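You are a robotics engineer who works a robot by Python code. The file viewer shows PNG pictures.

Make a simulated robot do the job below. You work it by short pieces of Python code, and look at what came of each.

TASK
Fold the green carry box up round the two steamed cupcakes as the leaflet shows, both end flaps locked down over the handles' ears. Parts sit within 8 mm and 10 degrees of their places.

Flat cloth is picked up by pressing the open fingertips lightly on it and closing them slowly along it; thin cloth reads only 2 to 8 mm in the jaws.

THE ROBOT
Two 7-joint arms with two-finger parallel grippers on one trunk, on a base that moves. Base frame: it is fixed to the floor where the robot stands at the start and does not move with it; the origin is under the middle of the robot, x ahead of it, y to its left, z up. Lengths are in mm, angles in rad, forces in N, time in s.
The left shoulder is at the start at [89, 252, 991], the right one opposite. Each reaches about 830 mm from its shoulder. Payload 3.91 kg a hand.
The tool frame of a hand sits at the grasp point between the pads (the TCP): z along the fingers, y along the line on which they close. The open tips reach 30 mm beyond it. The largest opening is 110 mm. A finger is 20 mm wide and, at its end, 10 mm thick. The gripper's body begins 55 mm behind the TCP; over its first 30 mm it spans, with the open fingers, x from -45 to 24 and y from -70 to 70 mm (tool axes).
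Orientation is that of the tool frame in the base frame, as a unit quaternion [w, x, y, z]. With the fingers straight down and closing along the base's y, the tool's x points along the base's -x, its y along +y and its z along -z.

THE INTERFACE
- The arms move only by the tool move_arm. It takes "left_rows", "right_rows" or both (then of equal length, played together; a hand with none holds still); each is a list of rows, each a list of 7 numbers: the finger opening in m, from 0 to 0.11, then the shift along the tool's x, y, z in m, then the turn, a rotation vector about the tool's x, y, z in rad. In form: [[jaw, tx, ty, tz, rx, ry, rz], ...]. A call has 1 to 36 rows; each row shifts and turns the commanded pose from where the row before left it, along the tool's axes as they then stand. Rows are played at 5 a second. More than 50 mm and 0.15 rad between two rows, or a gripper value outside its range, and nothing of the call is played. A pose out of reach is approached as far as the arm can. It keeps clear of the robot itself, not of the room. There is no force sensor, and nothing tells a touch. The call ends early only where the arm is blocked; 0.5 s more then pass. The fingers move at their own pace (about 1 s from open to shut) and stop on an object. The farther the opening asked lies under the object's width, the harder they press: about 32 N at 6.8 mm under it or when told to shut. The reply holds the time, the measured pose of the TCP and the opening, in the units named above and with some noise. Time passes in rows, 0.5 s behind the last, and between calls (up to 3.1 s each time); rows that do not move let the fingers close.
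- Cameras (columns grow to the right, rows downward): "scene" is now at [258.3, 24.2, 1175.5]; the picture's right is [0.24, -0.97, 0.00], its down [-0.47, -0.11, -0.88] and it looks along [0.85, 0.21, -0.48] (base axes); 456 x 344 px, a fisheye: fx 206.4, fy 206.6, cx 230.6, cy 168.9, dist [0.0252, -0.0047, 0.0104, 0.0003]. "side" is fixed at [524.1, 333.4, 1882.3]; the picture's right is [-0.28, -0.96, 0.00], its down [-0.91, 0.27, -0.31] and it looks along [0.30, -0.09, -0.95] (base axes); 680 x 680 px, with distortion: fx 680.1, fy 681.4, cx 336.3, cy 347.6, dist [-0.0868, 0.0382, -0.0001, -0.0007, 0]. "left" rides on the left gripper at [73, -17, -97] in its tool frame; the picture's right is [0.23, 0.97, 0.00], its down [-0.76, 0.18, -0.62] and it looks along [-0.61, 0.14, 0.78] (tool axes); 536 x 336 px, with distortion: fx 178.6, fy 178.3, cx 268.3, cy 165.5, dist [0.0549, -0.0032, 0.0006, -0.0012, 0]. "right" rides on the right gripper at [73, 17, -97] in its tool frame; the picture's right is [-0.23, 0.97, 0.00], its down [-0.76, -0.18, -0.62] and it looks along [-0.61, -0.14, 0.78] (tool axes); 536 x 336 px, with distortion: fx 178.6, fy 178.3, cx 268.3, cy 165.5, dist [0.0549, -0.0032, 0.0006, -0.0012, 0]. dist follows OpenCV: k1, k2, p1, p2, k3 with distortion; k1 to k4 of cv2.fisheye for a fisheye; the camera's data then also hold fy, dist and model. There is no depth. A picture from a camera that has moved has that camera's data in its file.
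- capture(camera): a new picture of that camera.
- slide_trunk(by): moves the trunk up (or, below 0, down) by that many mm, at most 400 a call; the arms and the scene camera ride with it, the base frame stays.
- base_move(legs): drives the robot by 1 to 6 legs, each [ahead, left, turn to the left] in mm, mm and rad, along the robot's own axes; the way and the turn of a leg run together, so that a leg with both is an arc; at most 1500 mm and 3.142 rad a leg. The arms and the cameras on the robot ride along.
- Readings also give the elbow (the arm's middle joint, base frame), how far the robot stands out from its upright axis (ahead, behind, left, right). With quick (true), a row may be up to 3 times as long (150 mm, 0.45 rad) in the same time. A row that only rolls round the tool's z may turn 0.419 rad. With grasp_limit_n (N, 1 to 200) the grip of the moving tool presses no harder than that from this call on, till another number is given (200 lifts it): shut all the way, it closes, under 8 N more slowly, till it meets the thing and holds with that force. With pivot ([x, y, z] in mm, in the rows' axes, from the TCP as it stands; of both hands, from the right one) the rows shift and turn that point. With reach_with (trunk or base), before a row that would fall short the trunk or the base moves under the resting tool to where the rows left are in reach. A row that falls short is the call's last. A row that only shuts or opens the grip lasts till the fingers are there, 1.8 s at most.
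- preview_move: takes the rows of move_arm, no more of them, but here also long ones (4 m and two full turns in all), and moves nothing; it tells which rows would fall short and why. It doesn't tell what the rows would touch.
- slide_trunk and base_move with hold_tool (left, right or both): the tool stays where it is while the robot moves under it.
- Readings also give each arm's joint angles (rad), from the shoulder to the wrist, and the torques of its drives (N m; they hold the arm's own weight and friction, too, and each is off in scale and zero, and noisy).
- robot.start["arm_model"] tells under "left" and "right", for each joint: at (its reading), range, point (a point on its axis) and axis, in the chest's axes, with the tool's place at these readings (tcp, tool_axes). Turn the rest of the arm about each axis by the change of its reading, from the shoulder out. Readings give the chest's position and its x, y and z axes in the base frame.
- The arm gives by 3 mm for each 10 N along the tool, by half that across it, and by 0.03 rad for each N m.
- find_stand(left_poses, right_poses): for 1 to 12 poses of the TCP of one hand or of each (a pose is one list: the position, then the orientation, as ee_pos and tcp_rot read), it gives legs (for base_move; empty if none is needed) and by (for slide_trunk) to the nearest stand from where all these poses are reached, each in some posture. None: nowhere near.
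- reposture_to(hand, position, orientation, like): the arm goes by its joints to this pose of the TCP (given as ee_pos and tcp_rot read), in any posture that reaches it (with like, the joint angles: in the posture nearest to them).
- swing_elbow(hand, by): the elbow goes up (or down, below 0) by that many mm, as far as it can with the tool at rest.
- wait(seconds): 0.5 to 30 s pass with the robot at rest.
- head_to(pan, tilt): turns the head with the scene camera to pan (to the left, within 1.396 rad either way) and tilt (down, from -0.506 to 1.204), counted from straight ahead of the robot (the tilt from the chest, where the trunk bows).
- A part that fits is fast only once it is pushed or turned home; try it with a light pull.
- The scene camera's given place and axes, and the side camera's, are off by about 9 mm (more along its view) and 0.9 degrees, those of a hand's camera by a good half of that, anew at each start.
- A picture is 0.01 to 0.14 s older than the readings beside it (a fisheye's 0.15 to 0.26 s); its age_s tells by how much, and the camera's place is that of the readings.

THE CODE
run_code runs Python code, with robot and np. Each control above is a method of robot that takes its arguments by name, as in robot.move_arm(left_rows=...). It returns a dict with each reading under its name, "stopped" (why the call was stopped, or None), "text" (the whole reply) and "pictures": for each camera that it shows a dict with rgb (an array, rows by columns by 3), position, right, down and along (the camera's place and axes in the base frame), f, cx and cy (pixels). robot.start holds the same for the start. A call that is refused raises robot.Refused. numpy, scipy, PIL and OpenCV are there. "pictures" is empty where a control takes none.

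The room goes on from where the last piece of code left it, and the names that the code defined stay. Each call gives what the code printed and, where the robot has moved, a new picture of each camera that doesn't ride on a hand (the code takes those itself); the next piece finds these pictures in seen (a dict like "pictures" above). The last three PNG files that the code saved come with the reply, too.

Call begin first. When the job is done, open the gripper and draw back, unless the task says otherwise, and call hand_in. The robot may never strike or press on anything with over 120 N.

Request:
begin()

```text
The code runs in /workdir/runs/start0.
t: 0.0
left_ee_pos: [351.8, 343.8, 1158.9]
left_tcp_rot: [0.0, 0.0, 1.0, 0.0]
left_opening: 110.1
left_joint angles: [0.56, 2.232, 0.792, 1.766, -0.712, 1.962, -2.461]
left_joint torques: [6.31, 8.45, 4.78, -5.07, -0.02, 0.0, -0.19]
left_elbow: [124.7, 502.4, 1208.6]
right_ee_pos: [426.0, -74.0, 1129.9]
right_tcp_rot: [0.001, 0.0, 1.0, 0.0]
right_opening: 110.0
right_joint angles: [2.777, 0.347, -1.292, 1.539, -0.988, 2.011, -1.735]
right_joint torques: [14.44, 0.09, 8.51, -5.37, 0.13, -0.1, -0.18]
right_elbow: [355.7, -339.5, 1173.7]
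trunk travel left (down, up): [-250.0, 264.0]
robot x, y, heading: [-0.3, -2.7, -0.002]
stands out: [472.0, 321.0, 582.0, 410.0]
chest position: [73.9, 0.0, 1003.2]
chest axes: [[0.8068, 0.0, -0.5908], [0.0, 1.0, 0.0], [0.5908, 0.0, 0.8068]]
head pan, tilt: [0.241, 0.504]
at 0 s; pictures: scene, side
```

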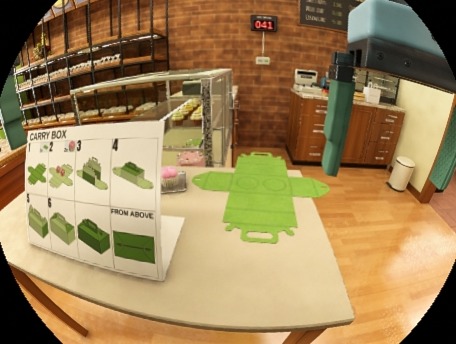

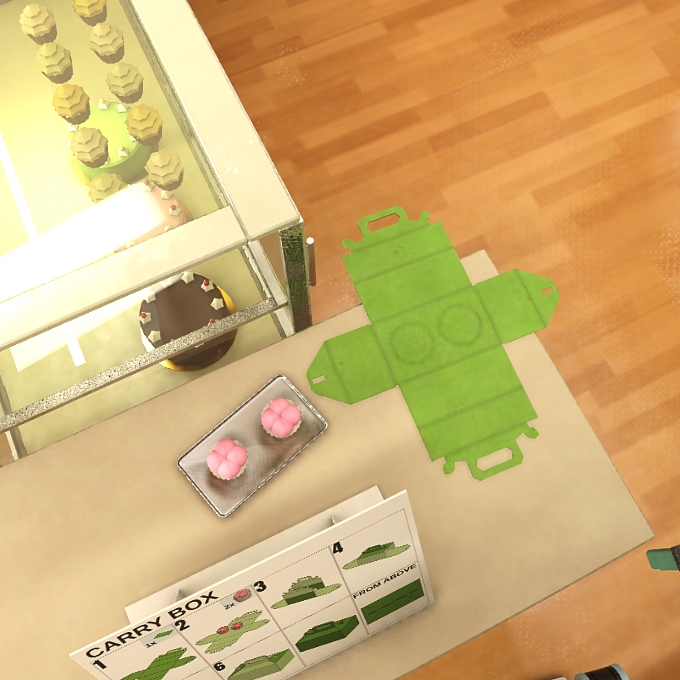

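```python
from PIL import Image
import cv2, json
S=robot.start
print(S.keys())
for k,v in S['pictures'].items():
    print(k,{a:(b if a!='rgb' else b.shape) for a,b in v.items()})
def save(p,name,box=None,sc=1):
    im=Image.fromarray(p['rgb'] if isinstance(p,dict) else p)
    if box: im=im.crop(box)
    im=im.resize((int(im.width*sc),int(im.height*sc)),Image.BICUBIC)
    im.save(name)
save(S['pictures']['scene'],'a.png',(10,100,200,300),6)
save(S['pictures']['side'],'b.png',(290,190,580,500),4)
save(S['pictures']['side'],'c.png',(60,470,450,680),3)
print(S['arm_model'])
```

```text
dict_keys(['stopped', 'text', 't', 'left_ee_pos', 'left_tcp_rot', 'left_opening', 'left_joint angles', 'left_joint torques', 'left_elbow', 'right_ee_pos', 'right_tcp_rot', 'right_opening', 'right_joint angles', 'right_joint torques', 'right_elbow', 'trunk travel left (down, up)', 'robot x, y, heading', 'stands out', 'chest position', 'chest axes', 'head pan, tilt', 'pictures', 'arm_model'])
scene {'position': array([ 258.3,   24.2, 1175.5]), 'right': array([ 0.2379, -0.9713,  0.    ]), 'down': array([-0.469 , -0.1149, -0.8757]), 'along': array([ 0.8505,  0.2083, -0.4829]), 'f': 206.4, 'cx': 230.6, 'cy': 168.9, 'fy': 206.6, 'dist': array([ 0.0252, -0.0047,  0.0104,  0.0003]), 'model': 'fisheye', 'age_s': 0.215, 'rgb': (344, 456, 3)}
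right {'position': array([ 352. ,  -56.9, 1225.3]), 'right': array([0.2263, 0.9741, 0.0019]), 'down': array([ 0.762 , -0.1783,  0.6226]), 'along': array([ 0.6068, -0.1394, -0.7825]), 'f': 178.6, 'cx': 268.3, 'cy': 165.5, 'fy': 178.3, 'dist': array([ 0.0549, -0.0032,  0.0006, -0.0012,  0.    ]), 'model': 'radial', 'age_s': 0.083, 'rgb': (336, 536, 3)}
left {'position': array([ 279.1,  326.1, 1256.1]), 'right': array([-2.265e-01,  9.740e-01,  7.000e-04]), 'down': array([0.7624, 0.1768, 0.6225]), 'along': array([ 0.6062,  0.1414, -0.7826]), 'f': 178.6, 'cx': 268.3, 'cy': 165.5, 'fy': 178.3, 'dist': array([ 0.0549, -0.0032,  0.0006, -0.0012,  0.    ]), 'model': 'radial', 'age_s': 0.096, 'rgb': (336, 536, 3)}
side {'position': array([ 524.1,  333.4, 1882.3]), 'right': array([-0.283 , -0.9591,  0.    ]), 'down': array([-0.9121,  0.2691, -0.3093]), 'along': array([ 0.2967, -0.0875, -0.9509]), 'f': 680.1, 'cx': 336.3, 'cy': 347.6, 'fy': 681.4, 'dist': array([-0.0868,  0.0382, -0.0001, -0.0007,  0.    ]), 'model': 'radial', 'age_s': 0.105, 'rgb': (680, 680, 3)}
{'left': {'at': [0.5599, 2.23175, 0.79255, 1.7661, -0.71227, 1.96227, -2.46039], 'range': [[-1.15192, 2.96706], [-0.40143, 2.56563], [-2.56563, 2.56563], [0.03491, 2.51327], [-2.86234, 2.86234], [-2.00713, 2.00713], [-3.00197, 3.00197]], 'point': [[20.0, 182.0, 0.0], [20.0, 252.0, 0.0], [-12.5, 330.8, 51.9], [-79.6, 501.6, 198.6], [-52.7, 465.1, 290.8], [21.3, 343.5, 443.7], [53.8, 343.5, 399.3]], 'axis': [[0.0, -1.0, 0.0], [0.8473, 0.0, 0.5311], [0.326, -0.7894, -0.5201], [0.8977, 0.4309, -0.0914], [-0.354, 0.5821, -0.7321], [0.508, 0.7768, 0.372], [-0.5908, 0.0, 0.8068]], 'slides': [False, False, False, False, False, False, False], 'tcp': [133.5, 343.5, 290.4], 'tool_axes': [[-0.8068, 0.0, -0.5908], [0.0, 1.0, 0.0], [0.5908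, 0.0, -0.8068]]}, 'right': {'at': [2.77699, 0.34645, -1.29067, 1.53868, -0.98838, 2.00992, -1.73556], 'range': [[-1.15192, 2.96706], [-0.40143, 2.56563], [-2.56563, 2.56563], [0.03491, 2.51327], [-2.86234, 2.86234], [-2.00713, 2.00713], [-3.00197, 3.00197]], 'point': [[20.0, -182.0, 0.0], [20.0, -252.0, 0.0], [53.5, -285.9, 87.7], [127.4, -337.9, 304.6], [124.7, -261.2, 372.9], [97.3, -74.7, 463.1], [129.8, -74.7, 418.7]], 'axis': [[0.0, -1.0, 0.0], [0.9343, 0.0, -0.3566], [0.3354, -0.3396, 0.8787], [-0.9313, -0.26, 0.255], [-0.131, 0.8926, 0.4315], [-0.7961, 0.1647, -0.5824], [0.5905, 0.0004, -0.807]], 'slides': [False, False, False, False, False, False, False], 'tcp': [209.5, -74.7, 309.7], 'tool_axes': [[-0.807, 0.0007, -0.5905], [0.0003, 1.0, 0.0007], [0.5905, 0.0004, -0.807]]}}
at 0 s; pictures: a.png, b.png, c.png
```

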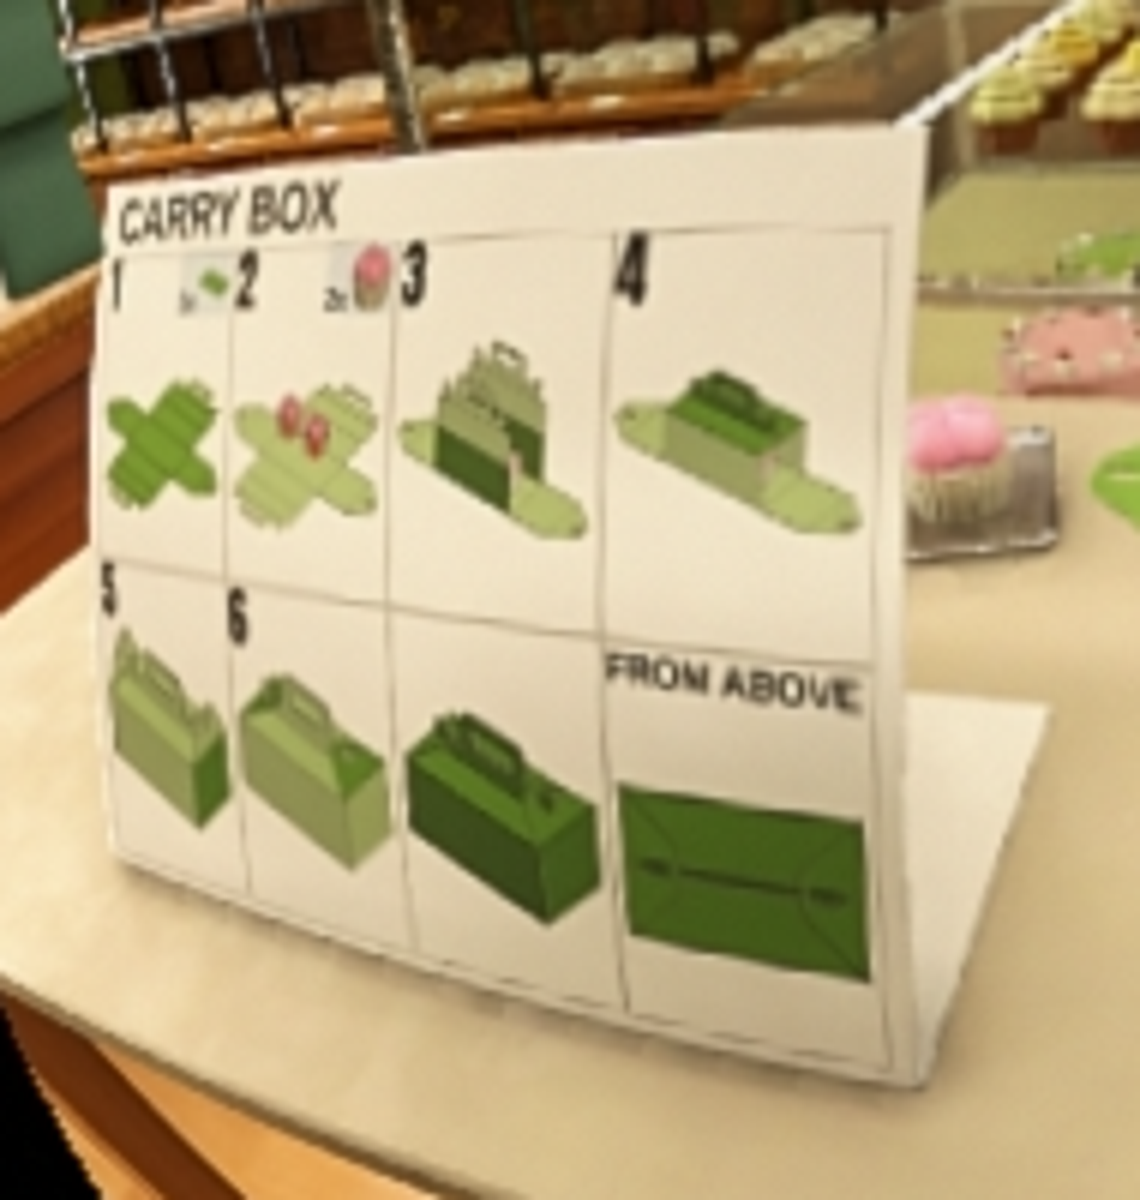

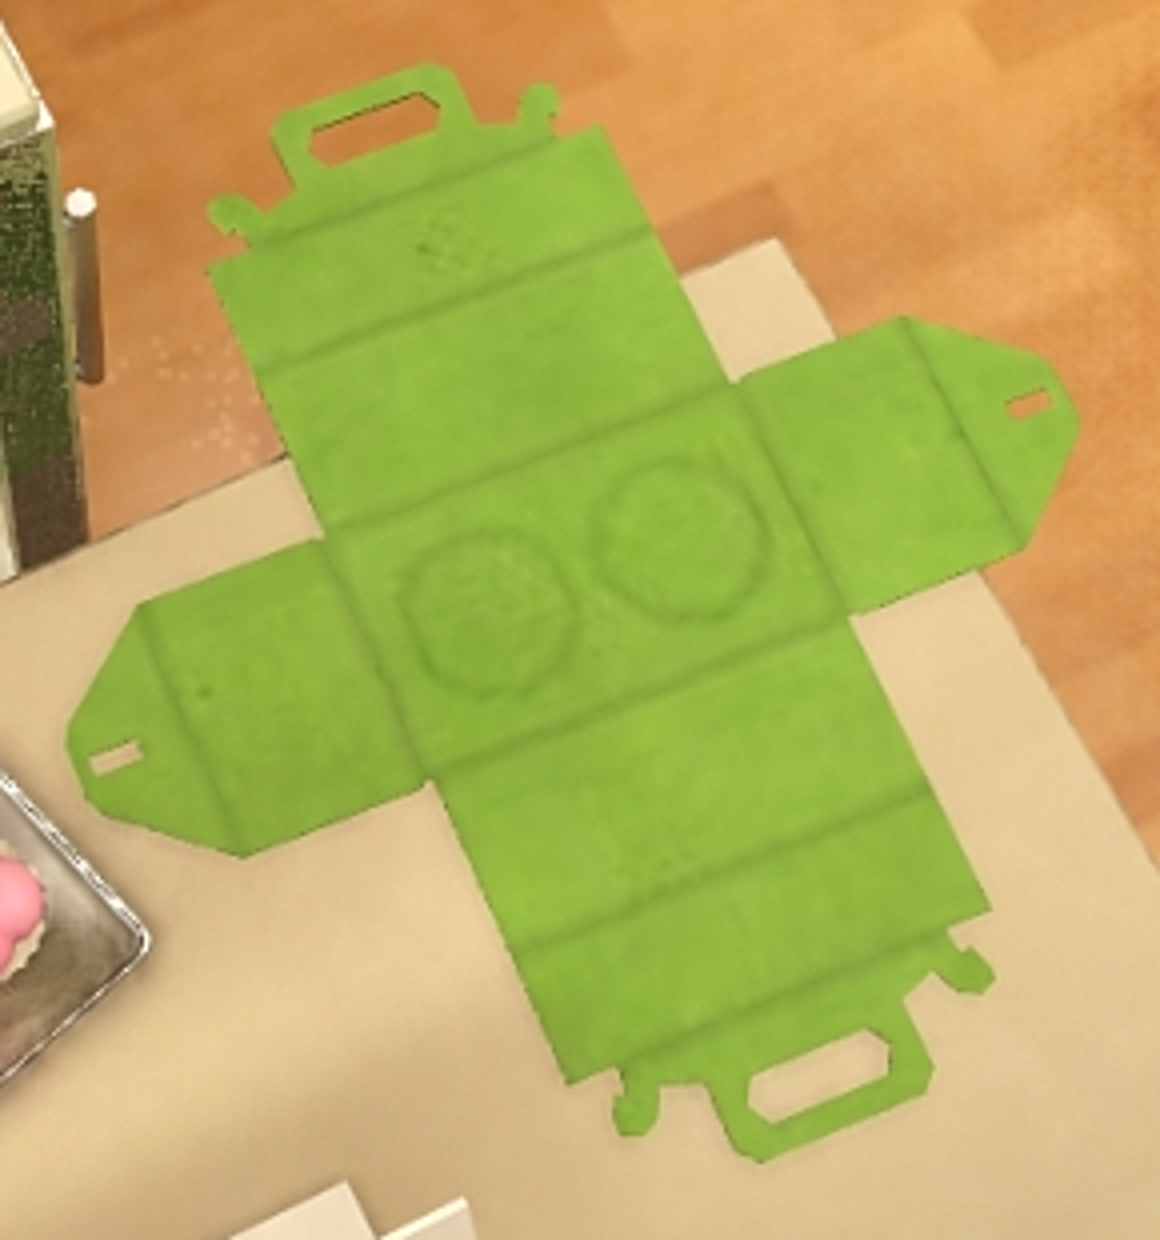

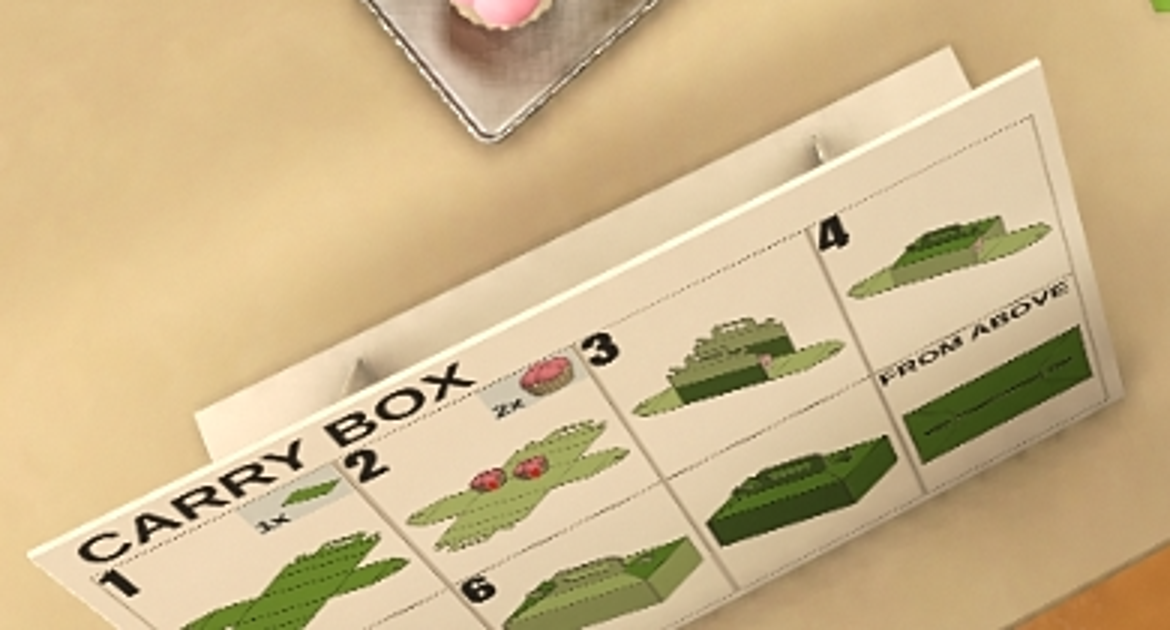

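```python
save(S['pictures']['left'],'a.png',None,2.5)
save(S['pictures']['right'],'b.png',None,2.5)
save(S['pictures']['scene'],'c.png',None,3)
from scipy.spatial.transform import Rotation as Rot
def ray(p,u,v):
    K=np.array([[p['f'],0,p['cx']],[0,p['fy'],p['cy']],[0,0,1.]])
    pt=np.array([[[u,v]]],float)
    if p['model']=='fisheye': n=cv2.fisheye.undistortPoints(pt,K,np.array(p['dist'],float))[0,0]
    else: n=cv2.undistortPointsIter(pt,K,np.array(p['dist'],float),None,None,(3,100,1e-9))[0,0]
    d=n[0]*p['right']+n[1]*p['down']+p['along']
    return np.array(p['position'],float),d/np.linalg.norm(d)
def proj(p,X):
    X=np.atleast_2d(np.array(X,float))-p['position']
    c=np.stack([X@p['right'],X@p['down'],X@p['along']],1)
    K=np.array([[p['f'],0,p['cx']],[0,p['fy'],p['cy']],[0,0,1.]])
    if p['model']=='fisheye': o=cv2.fisheye.projectPoints(c[None],np.zeros(3),np.zeros(3),K,np.array(p['dist'],float))[0][0]
    else: o=cv2.projectPoints(c,np.zeros(3),np.zeros(3),K,np.array(p['dist'],float))[0][:,0]
    return o
def onz(p,u,v,z):
    o,d=ray(p,u,v); return o+d*(z-o[2])/d[2]
def tri(obs):
    A=np.zeros((3,3));b=np.zeros(3);R=[ray(*o) for o in obs]
    for o,d in R:
        M=np.eye(3)-np.outer(d,d);A+=M;b+=M@o
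    X=np.linalg.solve(A,b)
    return X,[round(float(np.linalg.norm(np.cross(X-o,d))),1) for o,d in R]
P=S['pictures']
np.set_printoptions(precision=1,suppress=True)
print(tri([(P['side'],653,535),(P['scene'],354,318)]))
print(tri([(P['side'],485,249),(P['scene'],300,171)]))
print(tri([(P['side'],432,461),(P['scene'],223,222)]))
print(tri([(P['side'],537.5,417),(P['scene'],297,226)]))
print(tri([(P['side'],407,490),(P['scene'],163,121)]))
```

```text
(array([ 422.4, -169.6,  788.7]), [7.9, 7.9])
(array([963.2, -72.9, 800.7]), [2.9, 2.9])
(array([637.7, 139.3, 798. ]), [1.7, 1.7])
(array([654.8, -50.3, 804.6]), [3.9, 3.9])
(array([ 582.7,  231.3, 1077.4]), [2.3, 2.3])
at 0 s; pictures: a.png, b.png, c.png
```

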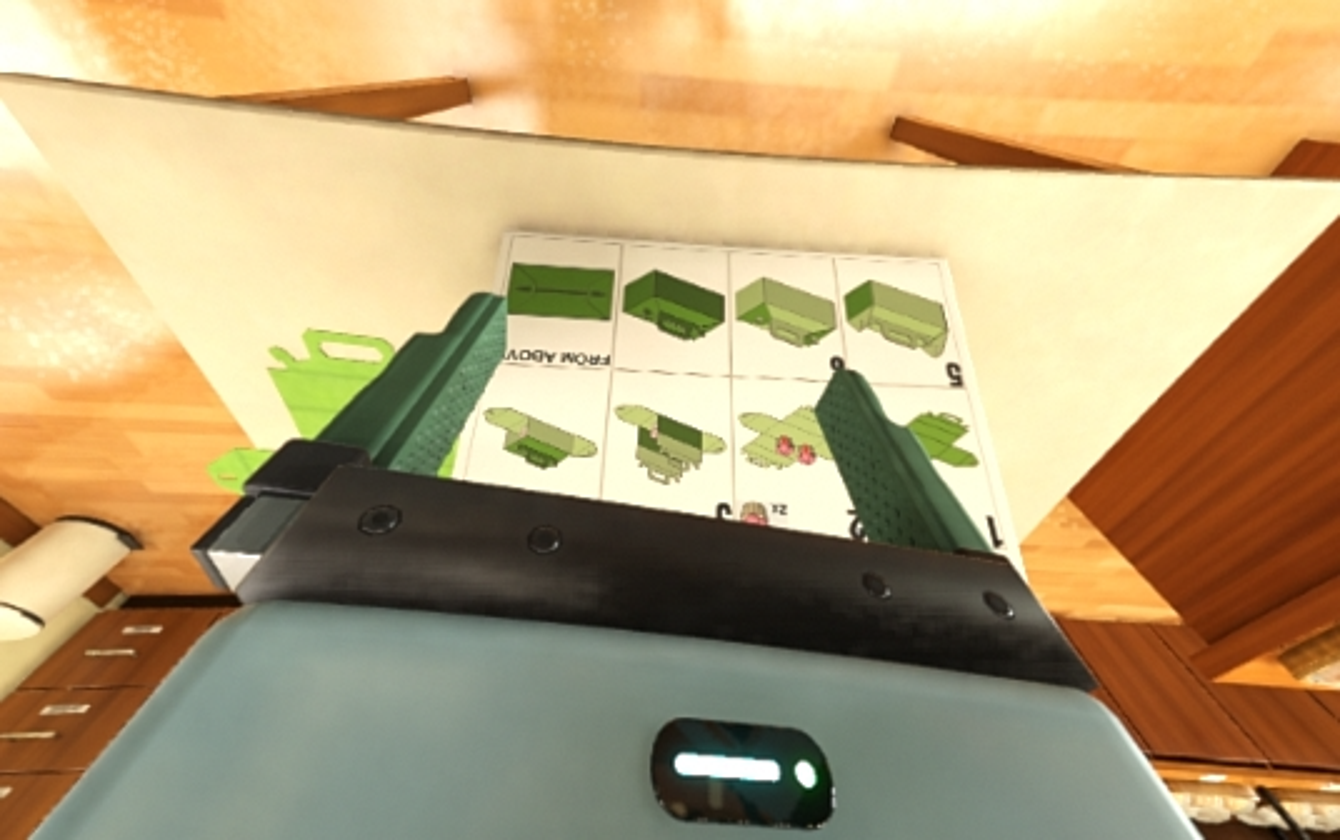

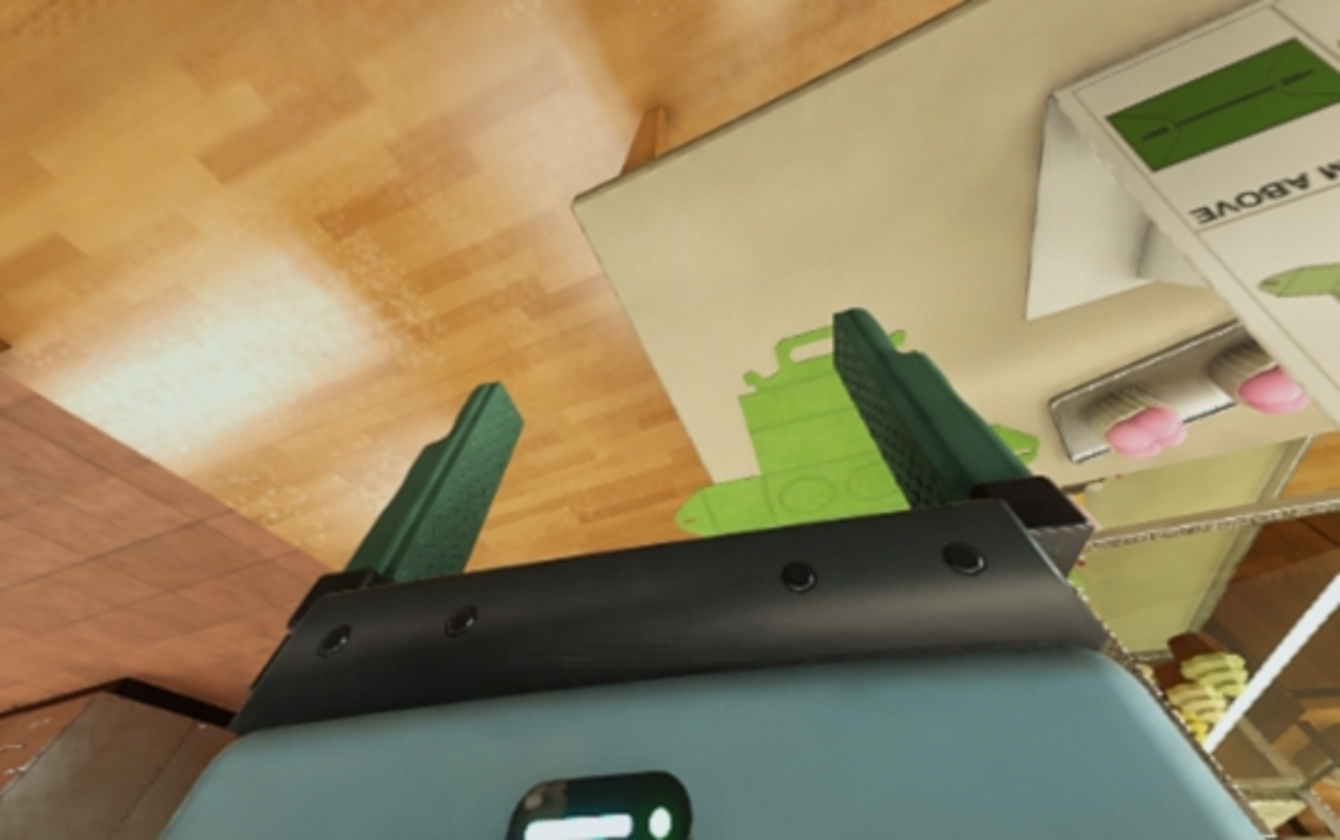

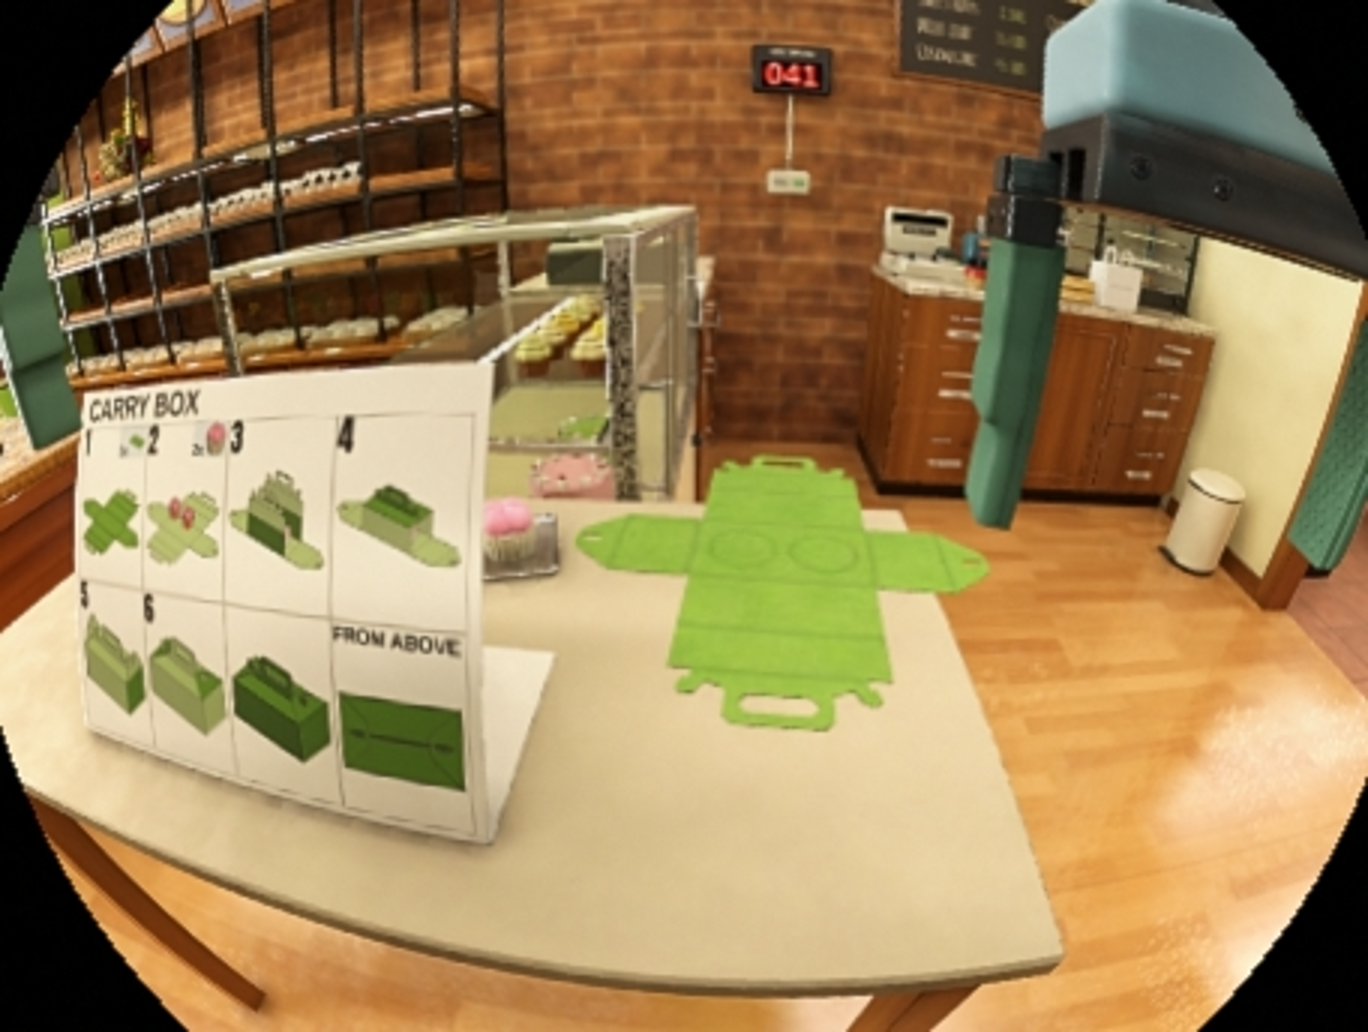

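```python
from PIL import ImageDraw
def ortho(p,z,x0,x1,y0,y1,s=2,grid=50,name=None):
    # up = +x, left=+y
    xs=np.arange(x1,x0,-1/s); ys=np.arange(y1,y0,-1/s)
    X,Y=np.meshgrid(xs,ys,indexing='ij')
    uv=proj(p,np.stack([X.ravel(),Y.ravel(),np.full(X.size,z)],1)).reshape(*X.shape,2).astype(np.float32)
    im=Image.fromarray(cv2.remap(p['rgb'],uv[...,0],uv[...,1],cv2.INTER_CUBIC))
    d=ImageDraw.Draw(im,'RGBA')
    if grid:
        for x in range(int(np.ceil(x0/grid)*grid),int(x1),grid):
            d.line([(0,(x1-x)*s),(im.width,(x1-x)*s)],fill=(0,0,255,60)); d.text((2,(x1-x)*s),str(x),fill=(0,0,255,255))
        for y in range(int(np.ceil(y0/grid)*grid),int(y1),grid):
            d.line([((y1-y)*s,0),((y1-y)*s,im.height)],fill=(0,0,255,60)); d.text(((y1-y)*s+2,2),str(y),fill=(0,0,255,255))
    if name: im.save(name)
    return im
ortho(P['side'],800,350,1250,-300,750,1.3,name='a.png')
im=Image.fromarray(P['left']['rgb']).crop((180,80,410,220)).rotate(180).resize((230*6,140*6),Image.LANCZOS);im.save('b.png')
```

```text
at 0 s; pictures: a.png, b.png
```

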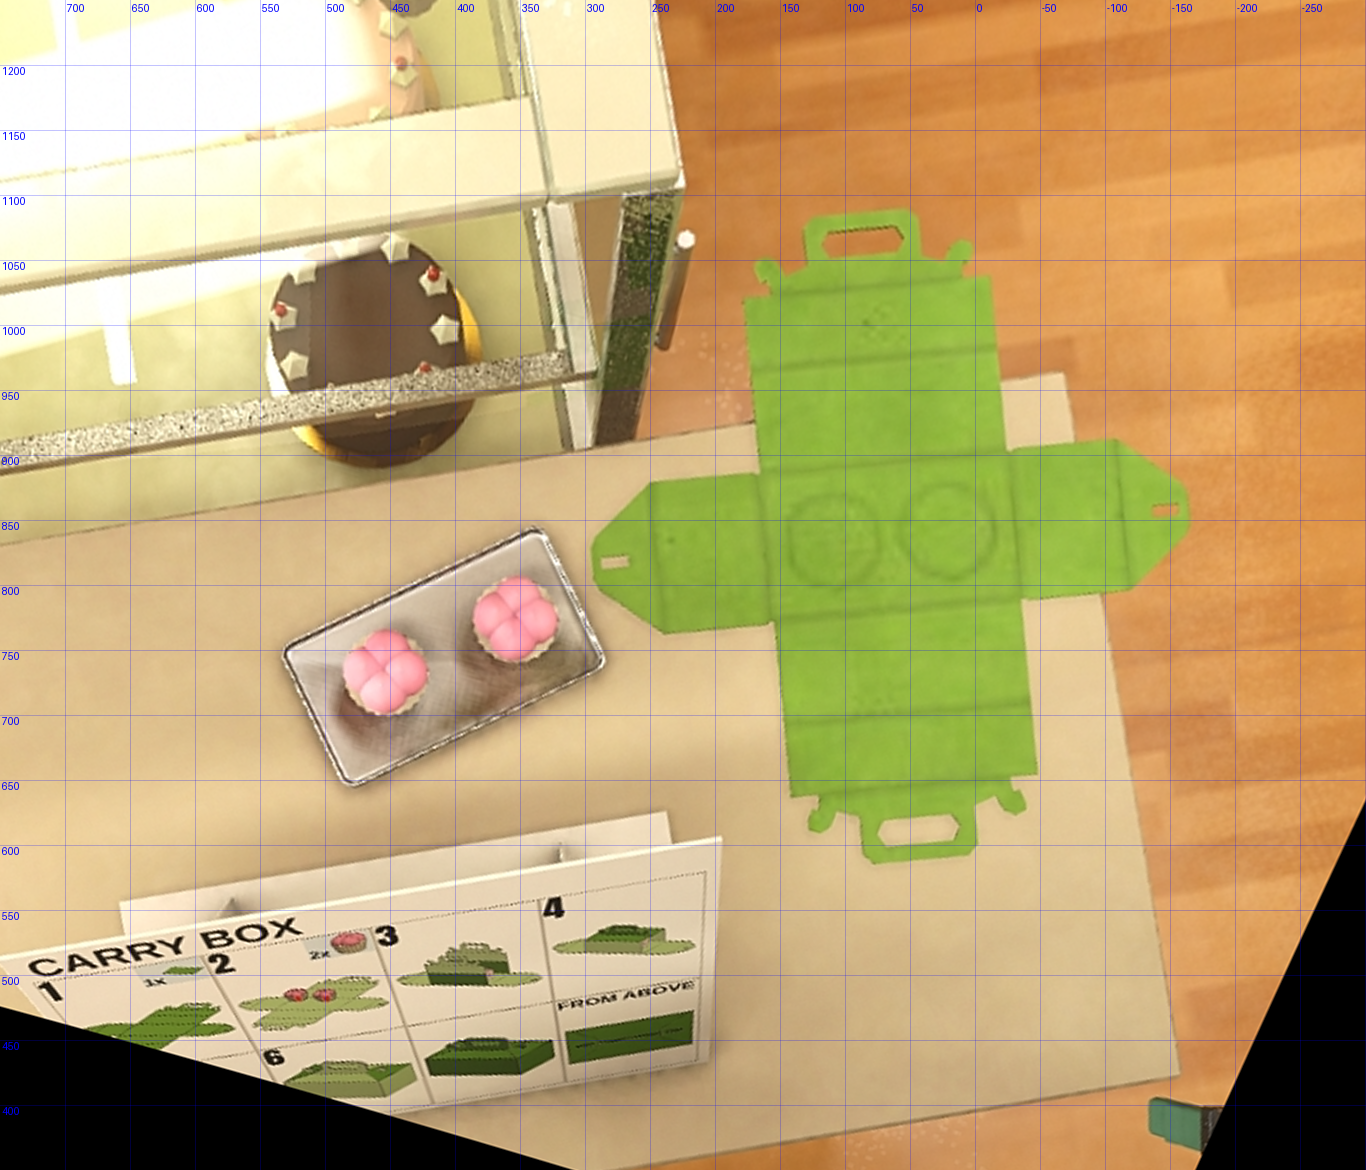

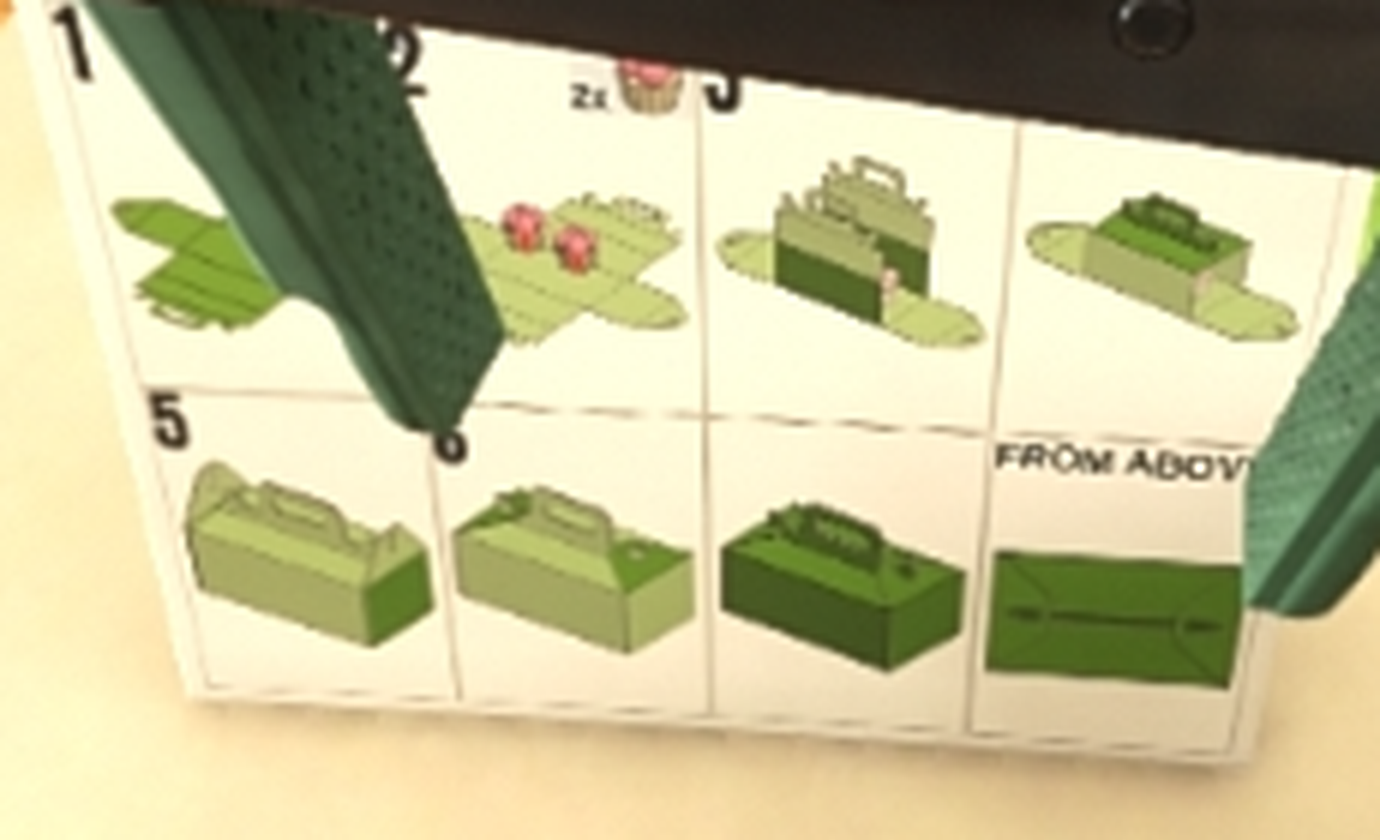

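```python
import time
ims=[]
for pan,tilt in [(-1.3,0.7),(-0.5,1.1),(0.0,1.2),(1.2,0.7)]:
    r=robot.head_to(pan=pan,tilt=tilt)
    p=robot.capture(camera='scene')['pictures']['scene']
    print(r['head pan, tilt'],p['position'],p['along'])
    ims.append(p['rgb'])
Image.fromarray(np.vstack([np.hstack(ims[:2]),np.hstack(ims[2:])])).resize((1368,1032),Image.BICUBIC).save('a.png')
r=robot.head_to(pan=0.1,tilt=0.55)
print(r['text'])
```

```text
[-0.855, 0.644] [ 222.9  -73.4 1161.6] [ 0.5 -0.6 -0.6]
[-0.855, 0.644] [ 222.9  -73.4 1161.6] [ 0.5 -0.6 -0.6]
[-0.768, 0.702] [ 227.2  -65.7 1155.9] [ 0.5 -0.5 -0.6]
[1.201, 0.698] [ 193.4   88.3 1156.3] [ 0.3  0.7 -0.6]
t: 10.7
left_ee_pos: [351.8, 343.8, 1158.9]
left_tcp_rot: [0.0, 0.0, 1.0, 0.0]
left_opening: 110.1
left_joint angles: [0.56, 2.232, 0.792, 1.766, -0.712, 1.962, -2.461]
left_joint torques: [6.24, 8.68, 4.81, -5.06, -0.06, 0.0, -0.17]
left_elbow: [124.7, 502.4, 1208.6]
right_ee_pos: [426.0, -74.0, 1129.9]
right_tcp_rot: [0.001, 0.0, 1.0, 0.0]
right_opening: 110.0
right_joint angles: [2.777, 0.347, -1.292, 1.539, -0.988, 2.011, -1.735]
right_joint torques: [13.97, 0.11, 8.69, -5.47, 0.1, -0.13, -0.15]
right_elbow: [355.7, -339.5, 1173.7]
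trunk travel left (down, up): [-250.0, 264.0]
robot x, y, heading: [-0.3, -2.7, -0.002]
stands out: [472.0, 321.0, 582.0, 410.0]
chest position: [73.9, 0.0, 1003.2]
chest axes: [[0.8068, 0.0, -0.5908], [0.0, 1.0, 0.0], [0.5908, 0.0, 0.8068]]
head pan, tilt: [0.099, 0.55]
at 11 s; pictures: scene, side, a.png
```

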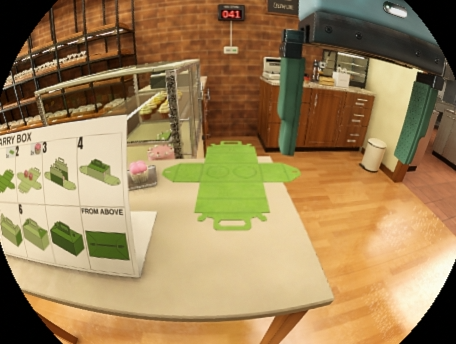

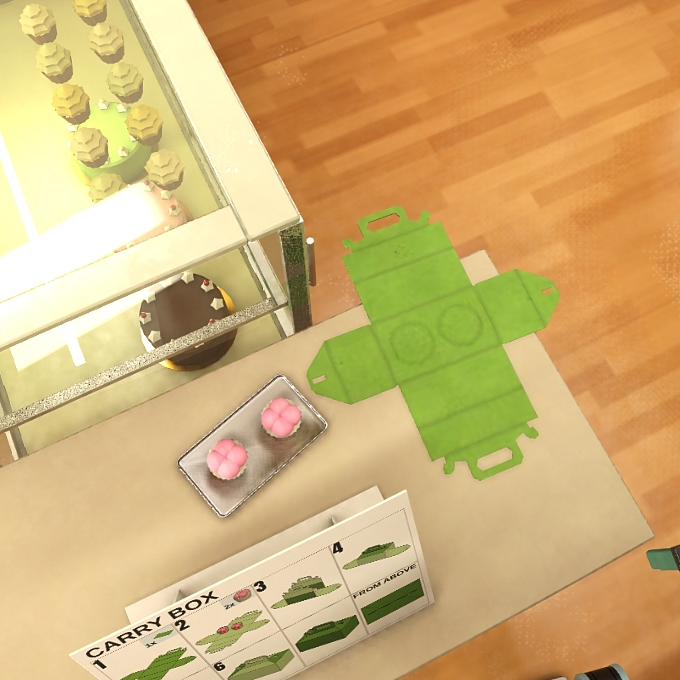

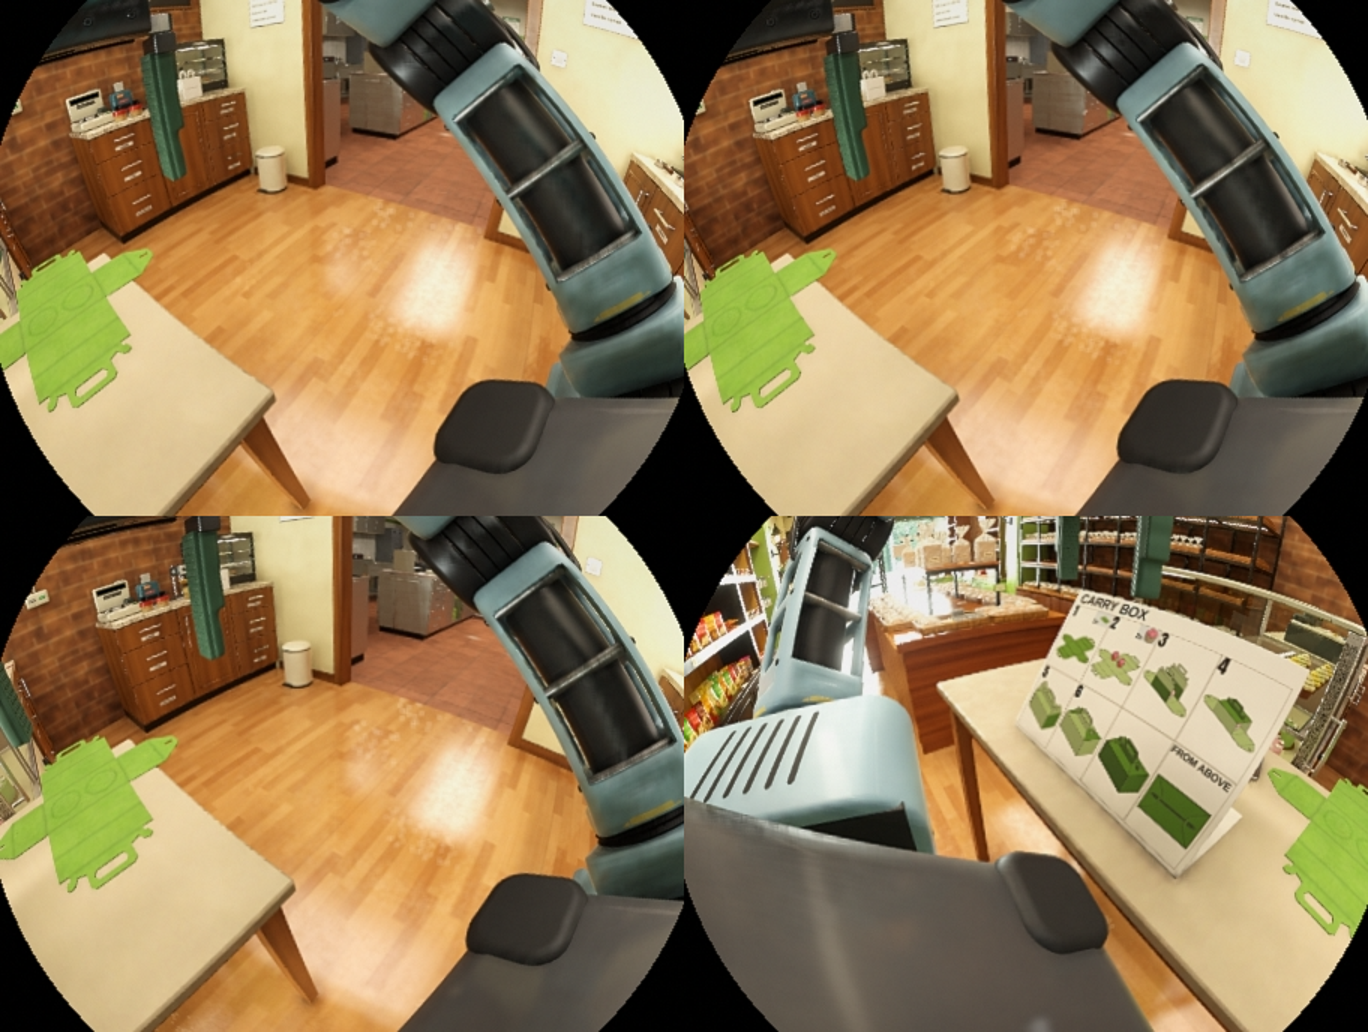

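```python
from scipy.spatial.transform import Slerp
last=r
def q2R(q): return Rot.from_quat([q[1],q[2],q[3],q[0]]).as_matrix()
def R2q(R):
    q=Rot.from_matrix(R).as_quat(); return [float(q[3]),float(q[0]),float(q[1]),float(q[2])]
def meas(h): return np.array(last[h+'_ee_pos'],float),q2R(last[h+'_tcp_rot'])
CMD={h:meas(h) for h in('left','right')}
JAW={'left':110.,'right':110.}
def sync(hs=('left','right')):
    for h in hs: CMD[h]=meas(h)
def unit(v): v=np.array(v,float); return v/np.linalg.norm(v)
def frame(z,y=None,x=None):
    z=unit(z)
    if y is not None:
        y=unit(np.array(y,float)-z*np.dot(y,z)); x=np.cross(y,z)
    else:
        x=unit(np.array(x,float)-z*np.dot(x,z)); y=np.cross(z,x)
    return np.stack([x,y,z],1)
def Rz(deg): return Rot.from_euler('z',deg,degrees=True).as_matrix()
def Rax(ax,deg): return Rot.from_rotvec(unit(ax)*np.radians(deg)).as_matrix()
DOWN=frame([0,0,-1],y=[0,1,0])
def nsteps(a,b,step,rstep):
    return max(1,int(np.ceil(np.linalg.norm(b[0]-a[0])/step-1e-6)),int(np.ceil(Rot.from_matrix(a[1].T@b[1]).magnitude()/rstep-1e-6)))
def interp(a,b,n):
    rv=Rot.from_matrix(a[1].T@b[1]).as_rotvec()
    return [(a[0]+(b[0]-a[0])*i/n,a[1]@Rot.from_rotvec(rv*i/n).as_matrix(),a[2]+(b[2]-a[2])*i/n) for i in range(1,n+1)]
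def torows(start,poses):
    rows=[];p,R=start[:2]
    for q,Q,j in poses:
        rows.append([float(np.clip(j,0,110))/1000]+[float(v) for v in R.T@(q-p)/1000]+[float(v) for v in Rot.from_matrix(R.T@Q).as_rotvec()]);p,R=q,Q
    return rows
def fill(h,w,prev):
    w=list(w)+[None]*(3-len(w))
    return (prev[0] if w[0] is None else np.array(w[0],float),prev[1] if w[1] is None else w[1],prev[2] if w[2] is None else w[2])
def plan(W,step,rstep):
    hs=list(W);cur={h:(CMD[h][0],CMD[h][1],JAW[h]) for h in hs};out={h:[] for h in hs}
    for i in range(len(W[hs[0]])):
        t={h:fill(h,W[h][i],cur[h]) for h in hs}
        n=max(nsteps(cur[h],t[h],step,rstep) for h in hs)
        for h in hs: out[h]+=interp(cur[h],t[h],n);cur[h]=t[h]
    return out
def status(h):
    p,R=meas(h)
    return f"{h}: pos {p} err {p-CMD[h][0]} roterr {np.degrees(Rot.from_matrix(CMD[h][1].T@R).as_rotvec())} jaw {last[h+'_opening']} q {np.round(last[h+'_joint angles'],2).tolist()} elbow {last[h+'_elbow']}"
def move(W,step=30,rstep=0.1,verbose=True,**kw):
    global last
    out=plan(W,step,rstep);hs=list(W);N=len(out[hs[0]])
    for i in range(0,N,36):
        a={h+'_rows':torows(CMD[h],out[h][i:i+36]) for h in hs}
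        last=robot.move_arm(**a,**kw)
        for h in hs:
            e=out[h][i:i+36][-1];CMD[h]=(e[0],e[1]);JAW[h]=e[2]
        if last['stopped']:
            print('STOPPED',last['stopped']);
            for h in hs: print(status(h))
            sync(hs);return False
    if verbose:
        for h in hs: print(status(h))
    return True
def go(h,p=None,R=None,j=None,**kw): return move({h:[(p,R,j)]},**kw)
def preview(W,step=45,rstep=0.14):
    out=plan(W,step,rstep)
    N=len(list(out.values())[0])
    if N>36:
        idx=np.unique(np.round(np.linspace(0,N-1,36)).astype(int)); out={h:[out[h][i] for i in idx] for h in out}
    r=robot.preview_move(**{h+'_rows':torows(CMD[h],out[h]) for h in W});print(r['text'][:900]);return r
LOG=[]
def cap(c):
    global last
    r=robot.capture(camera=c);p=r['pictures'][c]
    if 'left_ee_pos' in r: last=r
    p=dict(p);p['cam']=c;p['id']=len(LOG);p['r']={k:v for k,v in last.items() if k not in('pictures','text')};LOG.append(p);return p
r=preview({'right':[([600,0,1000],DOWN)]})
print(r.keys())
print(robot.capture(camera='right').keys())
```

```text
every row is in reach
dict_keys(['stopped', 'text', 'every row is in reach', 'pictures'])
dict_keys(['stopped', 'text', 'taken', 'pictures'])
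at 11 s; pictures: scene, side
```

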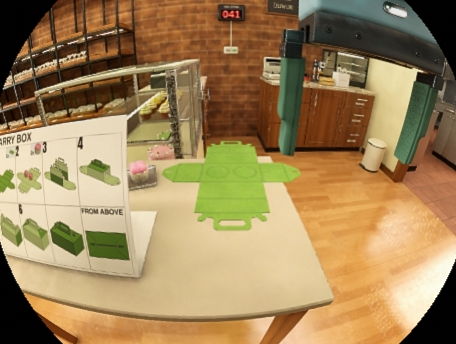

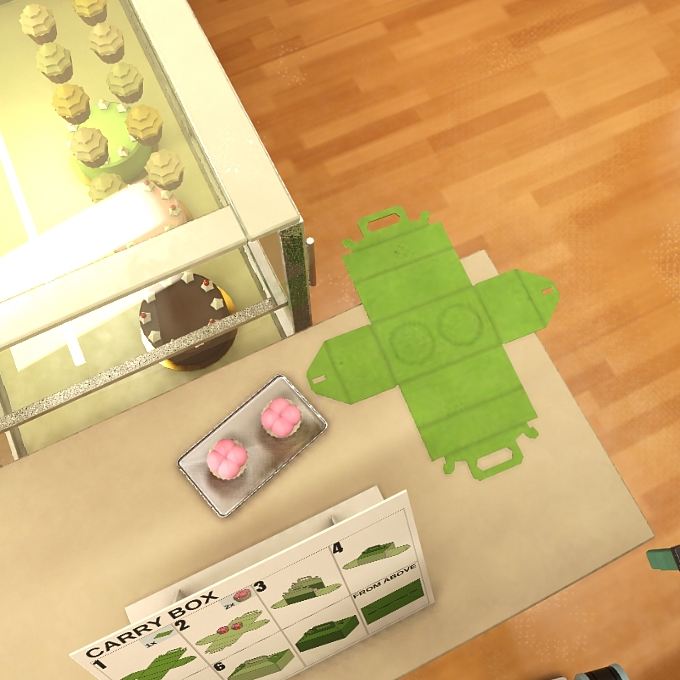

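```python
go('right',[600,20,980],DOWN)
p1=cap('right');s1=cap('side');c1=cap('scene')
Rt=Rax([0,1,0],-25)@DOWN
go('right',[660,40,930],Rt)
p2=cap('right');s2=cap('side')
go('right',[620,40,870],DOWN)
p3=cap('right');s3=cap('side');c3=cap('scene')
save(p1,'a.png',None,2.5);save(p2,'b.png',None,2.5);save(p3,'c.png',None,2.5)
print(last['text'])
```

```text
right: pos [597.3  19.6 979.8] err [-2.7 -0.4 -0.2] roterr [0.  0.2 0. ] jaw 110.0 q [2.5, -0.04, -1.5, 0.9, -1.36, 1.8, -2.17] elbow [403.1, -210.6, 1095.4]
right: pos [660.1  37.  929.5] err [ 0.1 -3.  -0.5] roterr [0.  0.3 0.1] jaw 110.0 q [2.46, -0.01, -1.64, 1.08, -1.7, 1.43, -2.04] elbow [408.1, -218.4, 1077.2]
right: pos [618.4  39.5 869.8] err [-1.6 -0.5 -0.2] roterr [ 0.1  0.  -0. ] jaw 110.0 q [2.33, -0.09, -1.58, 0.85, -1.46, 1.64, -2.2] elbow [414.4, -190.6, 1034.0]
t: 15.7
left_ee_pos: [351.7, 343.9, 1159.0]
left_tcp_rot: [0.0, 0.0, 1.0, 0.0]
left_opening: 110.1
left_joint angles: [0.559, 2.229, 0.791, 1.772, -0.714, 1.958, -2.459]
left_joint torques: [6.31, 8.68, 4.81, -5.12, -0.06, -0.01, -0.18]
left_elbow: [125.9, 500.5, 1211.4]
right_ee_pos: [618.4, 39.5, 869.8]
right_tcp_rot: [0.0, 0.0, 1.0, -0.001]
right_opening: 110.0
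right_joint angles: [2.33, -0.093, -1.58, 0.846, -1.463, 1.642, -2.199]
right_joint torques: [20.25, -0.45, 7.9, -3.8, 0.03, -0.04, -0.17]
right_elbow: [414.4, -190.6, 1034.0]
right joints allow a turn about the tool's z of: [5.236, -0.698]
trunk travel left (down, up): [-250.0, 264.0]
robot x, y, heading: [-0.3, -2.7, -0.002]
stands out: [670.0, 321.0, 583.0, 312.0]
chest position: [73.1, -0.5, 1004.7]
chest axes: [[0.8079, -0.0001, -0.5894], [0.0, 1.0, -0.0001], [0.5894, 0.0001, 0.8079]]
head pan, tilt: [0.099, 0.55]
at 16 s; pictures: scene, side, a.png, b.png, c.png
```

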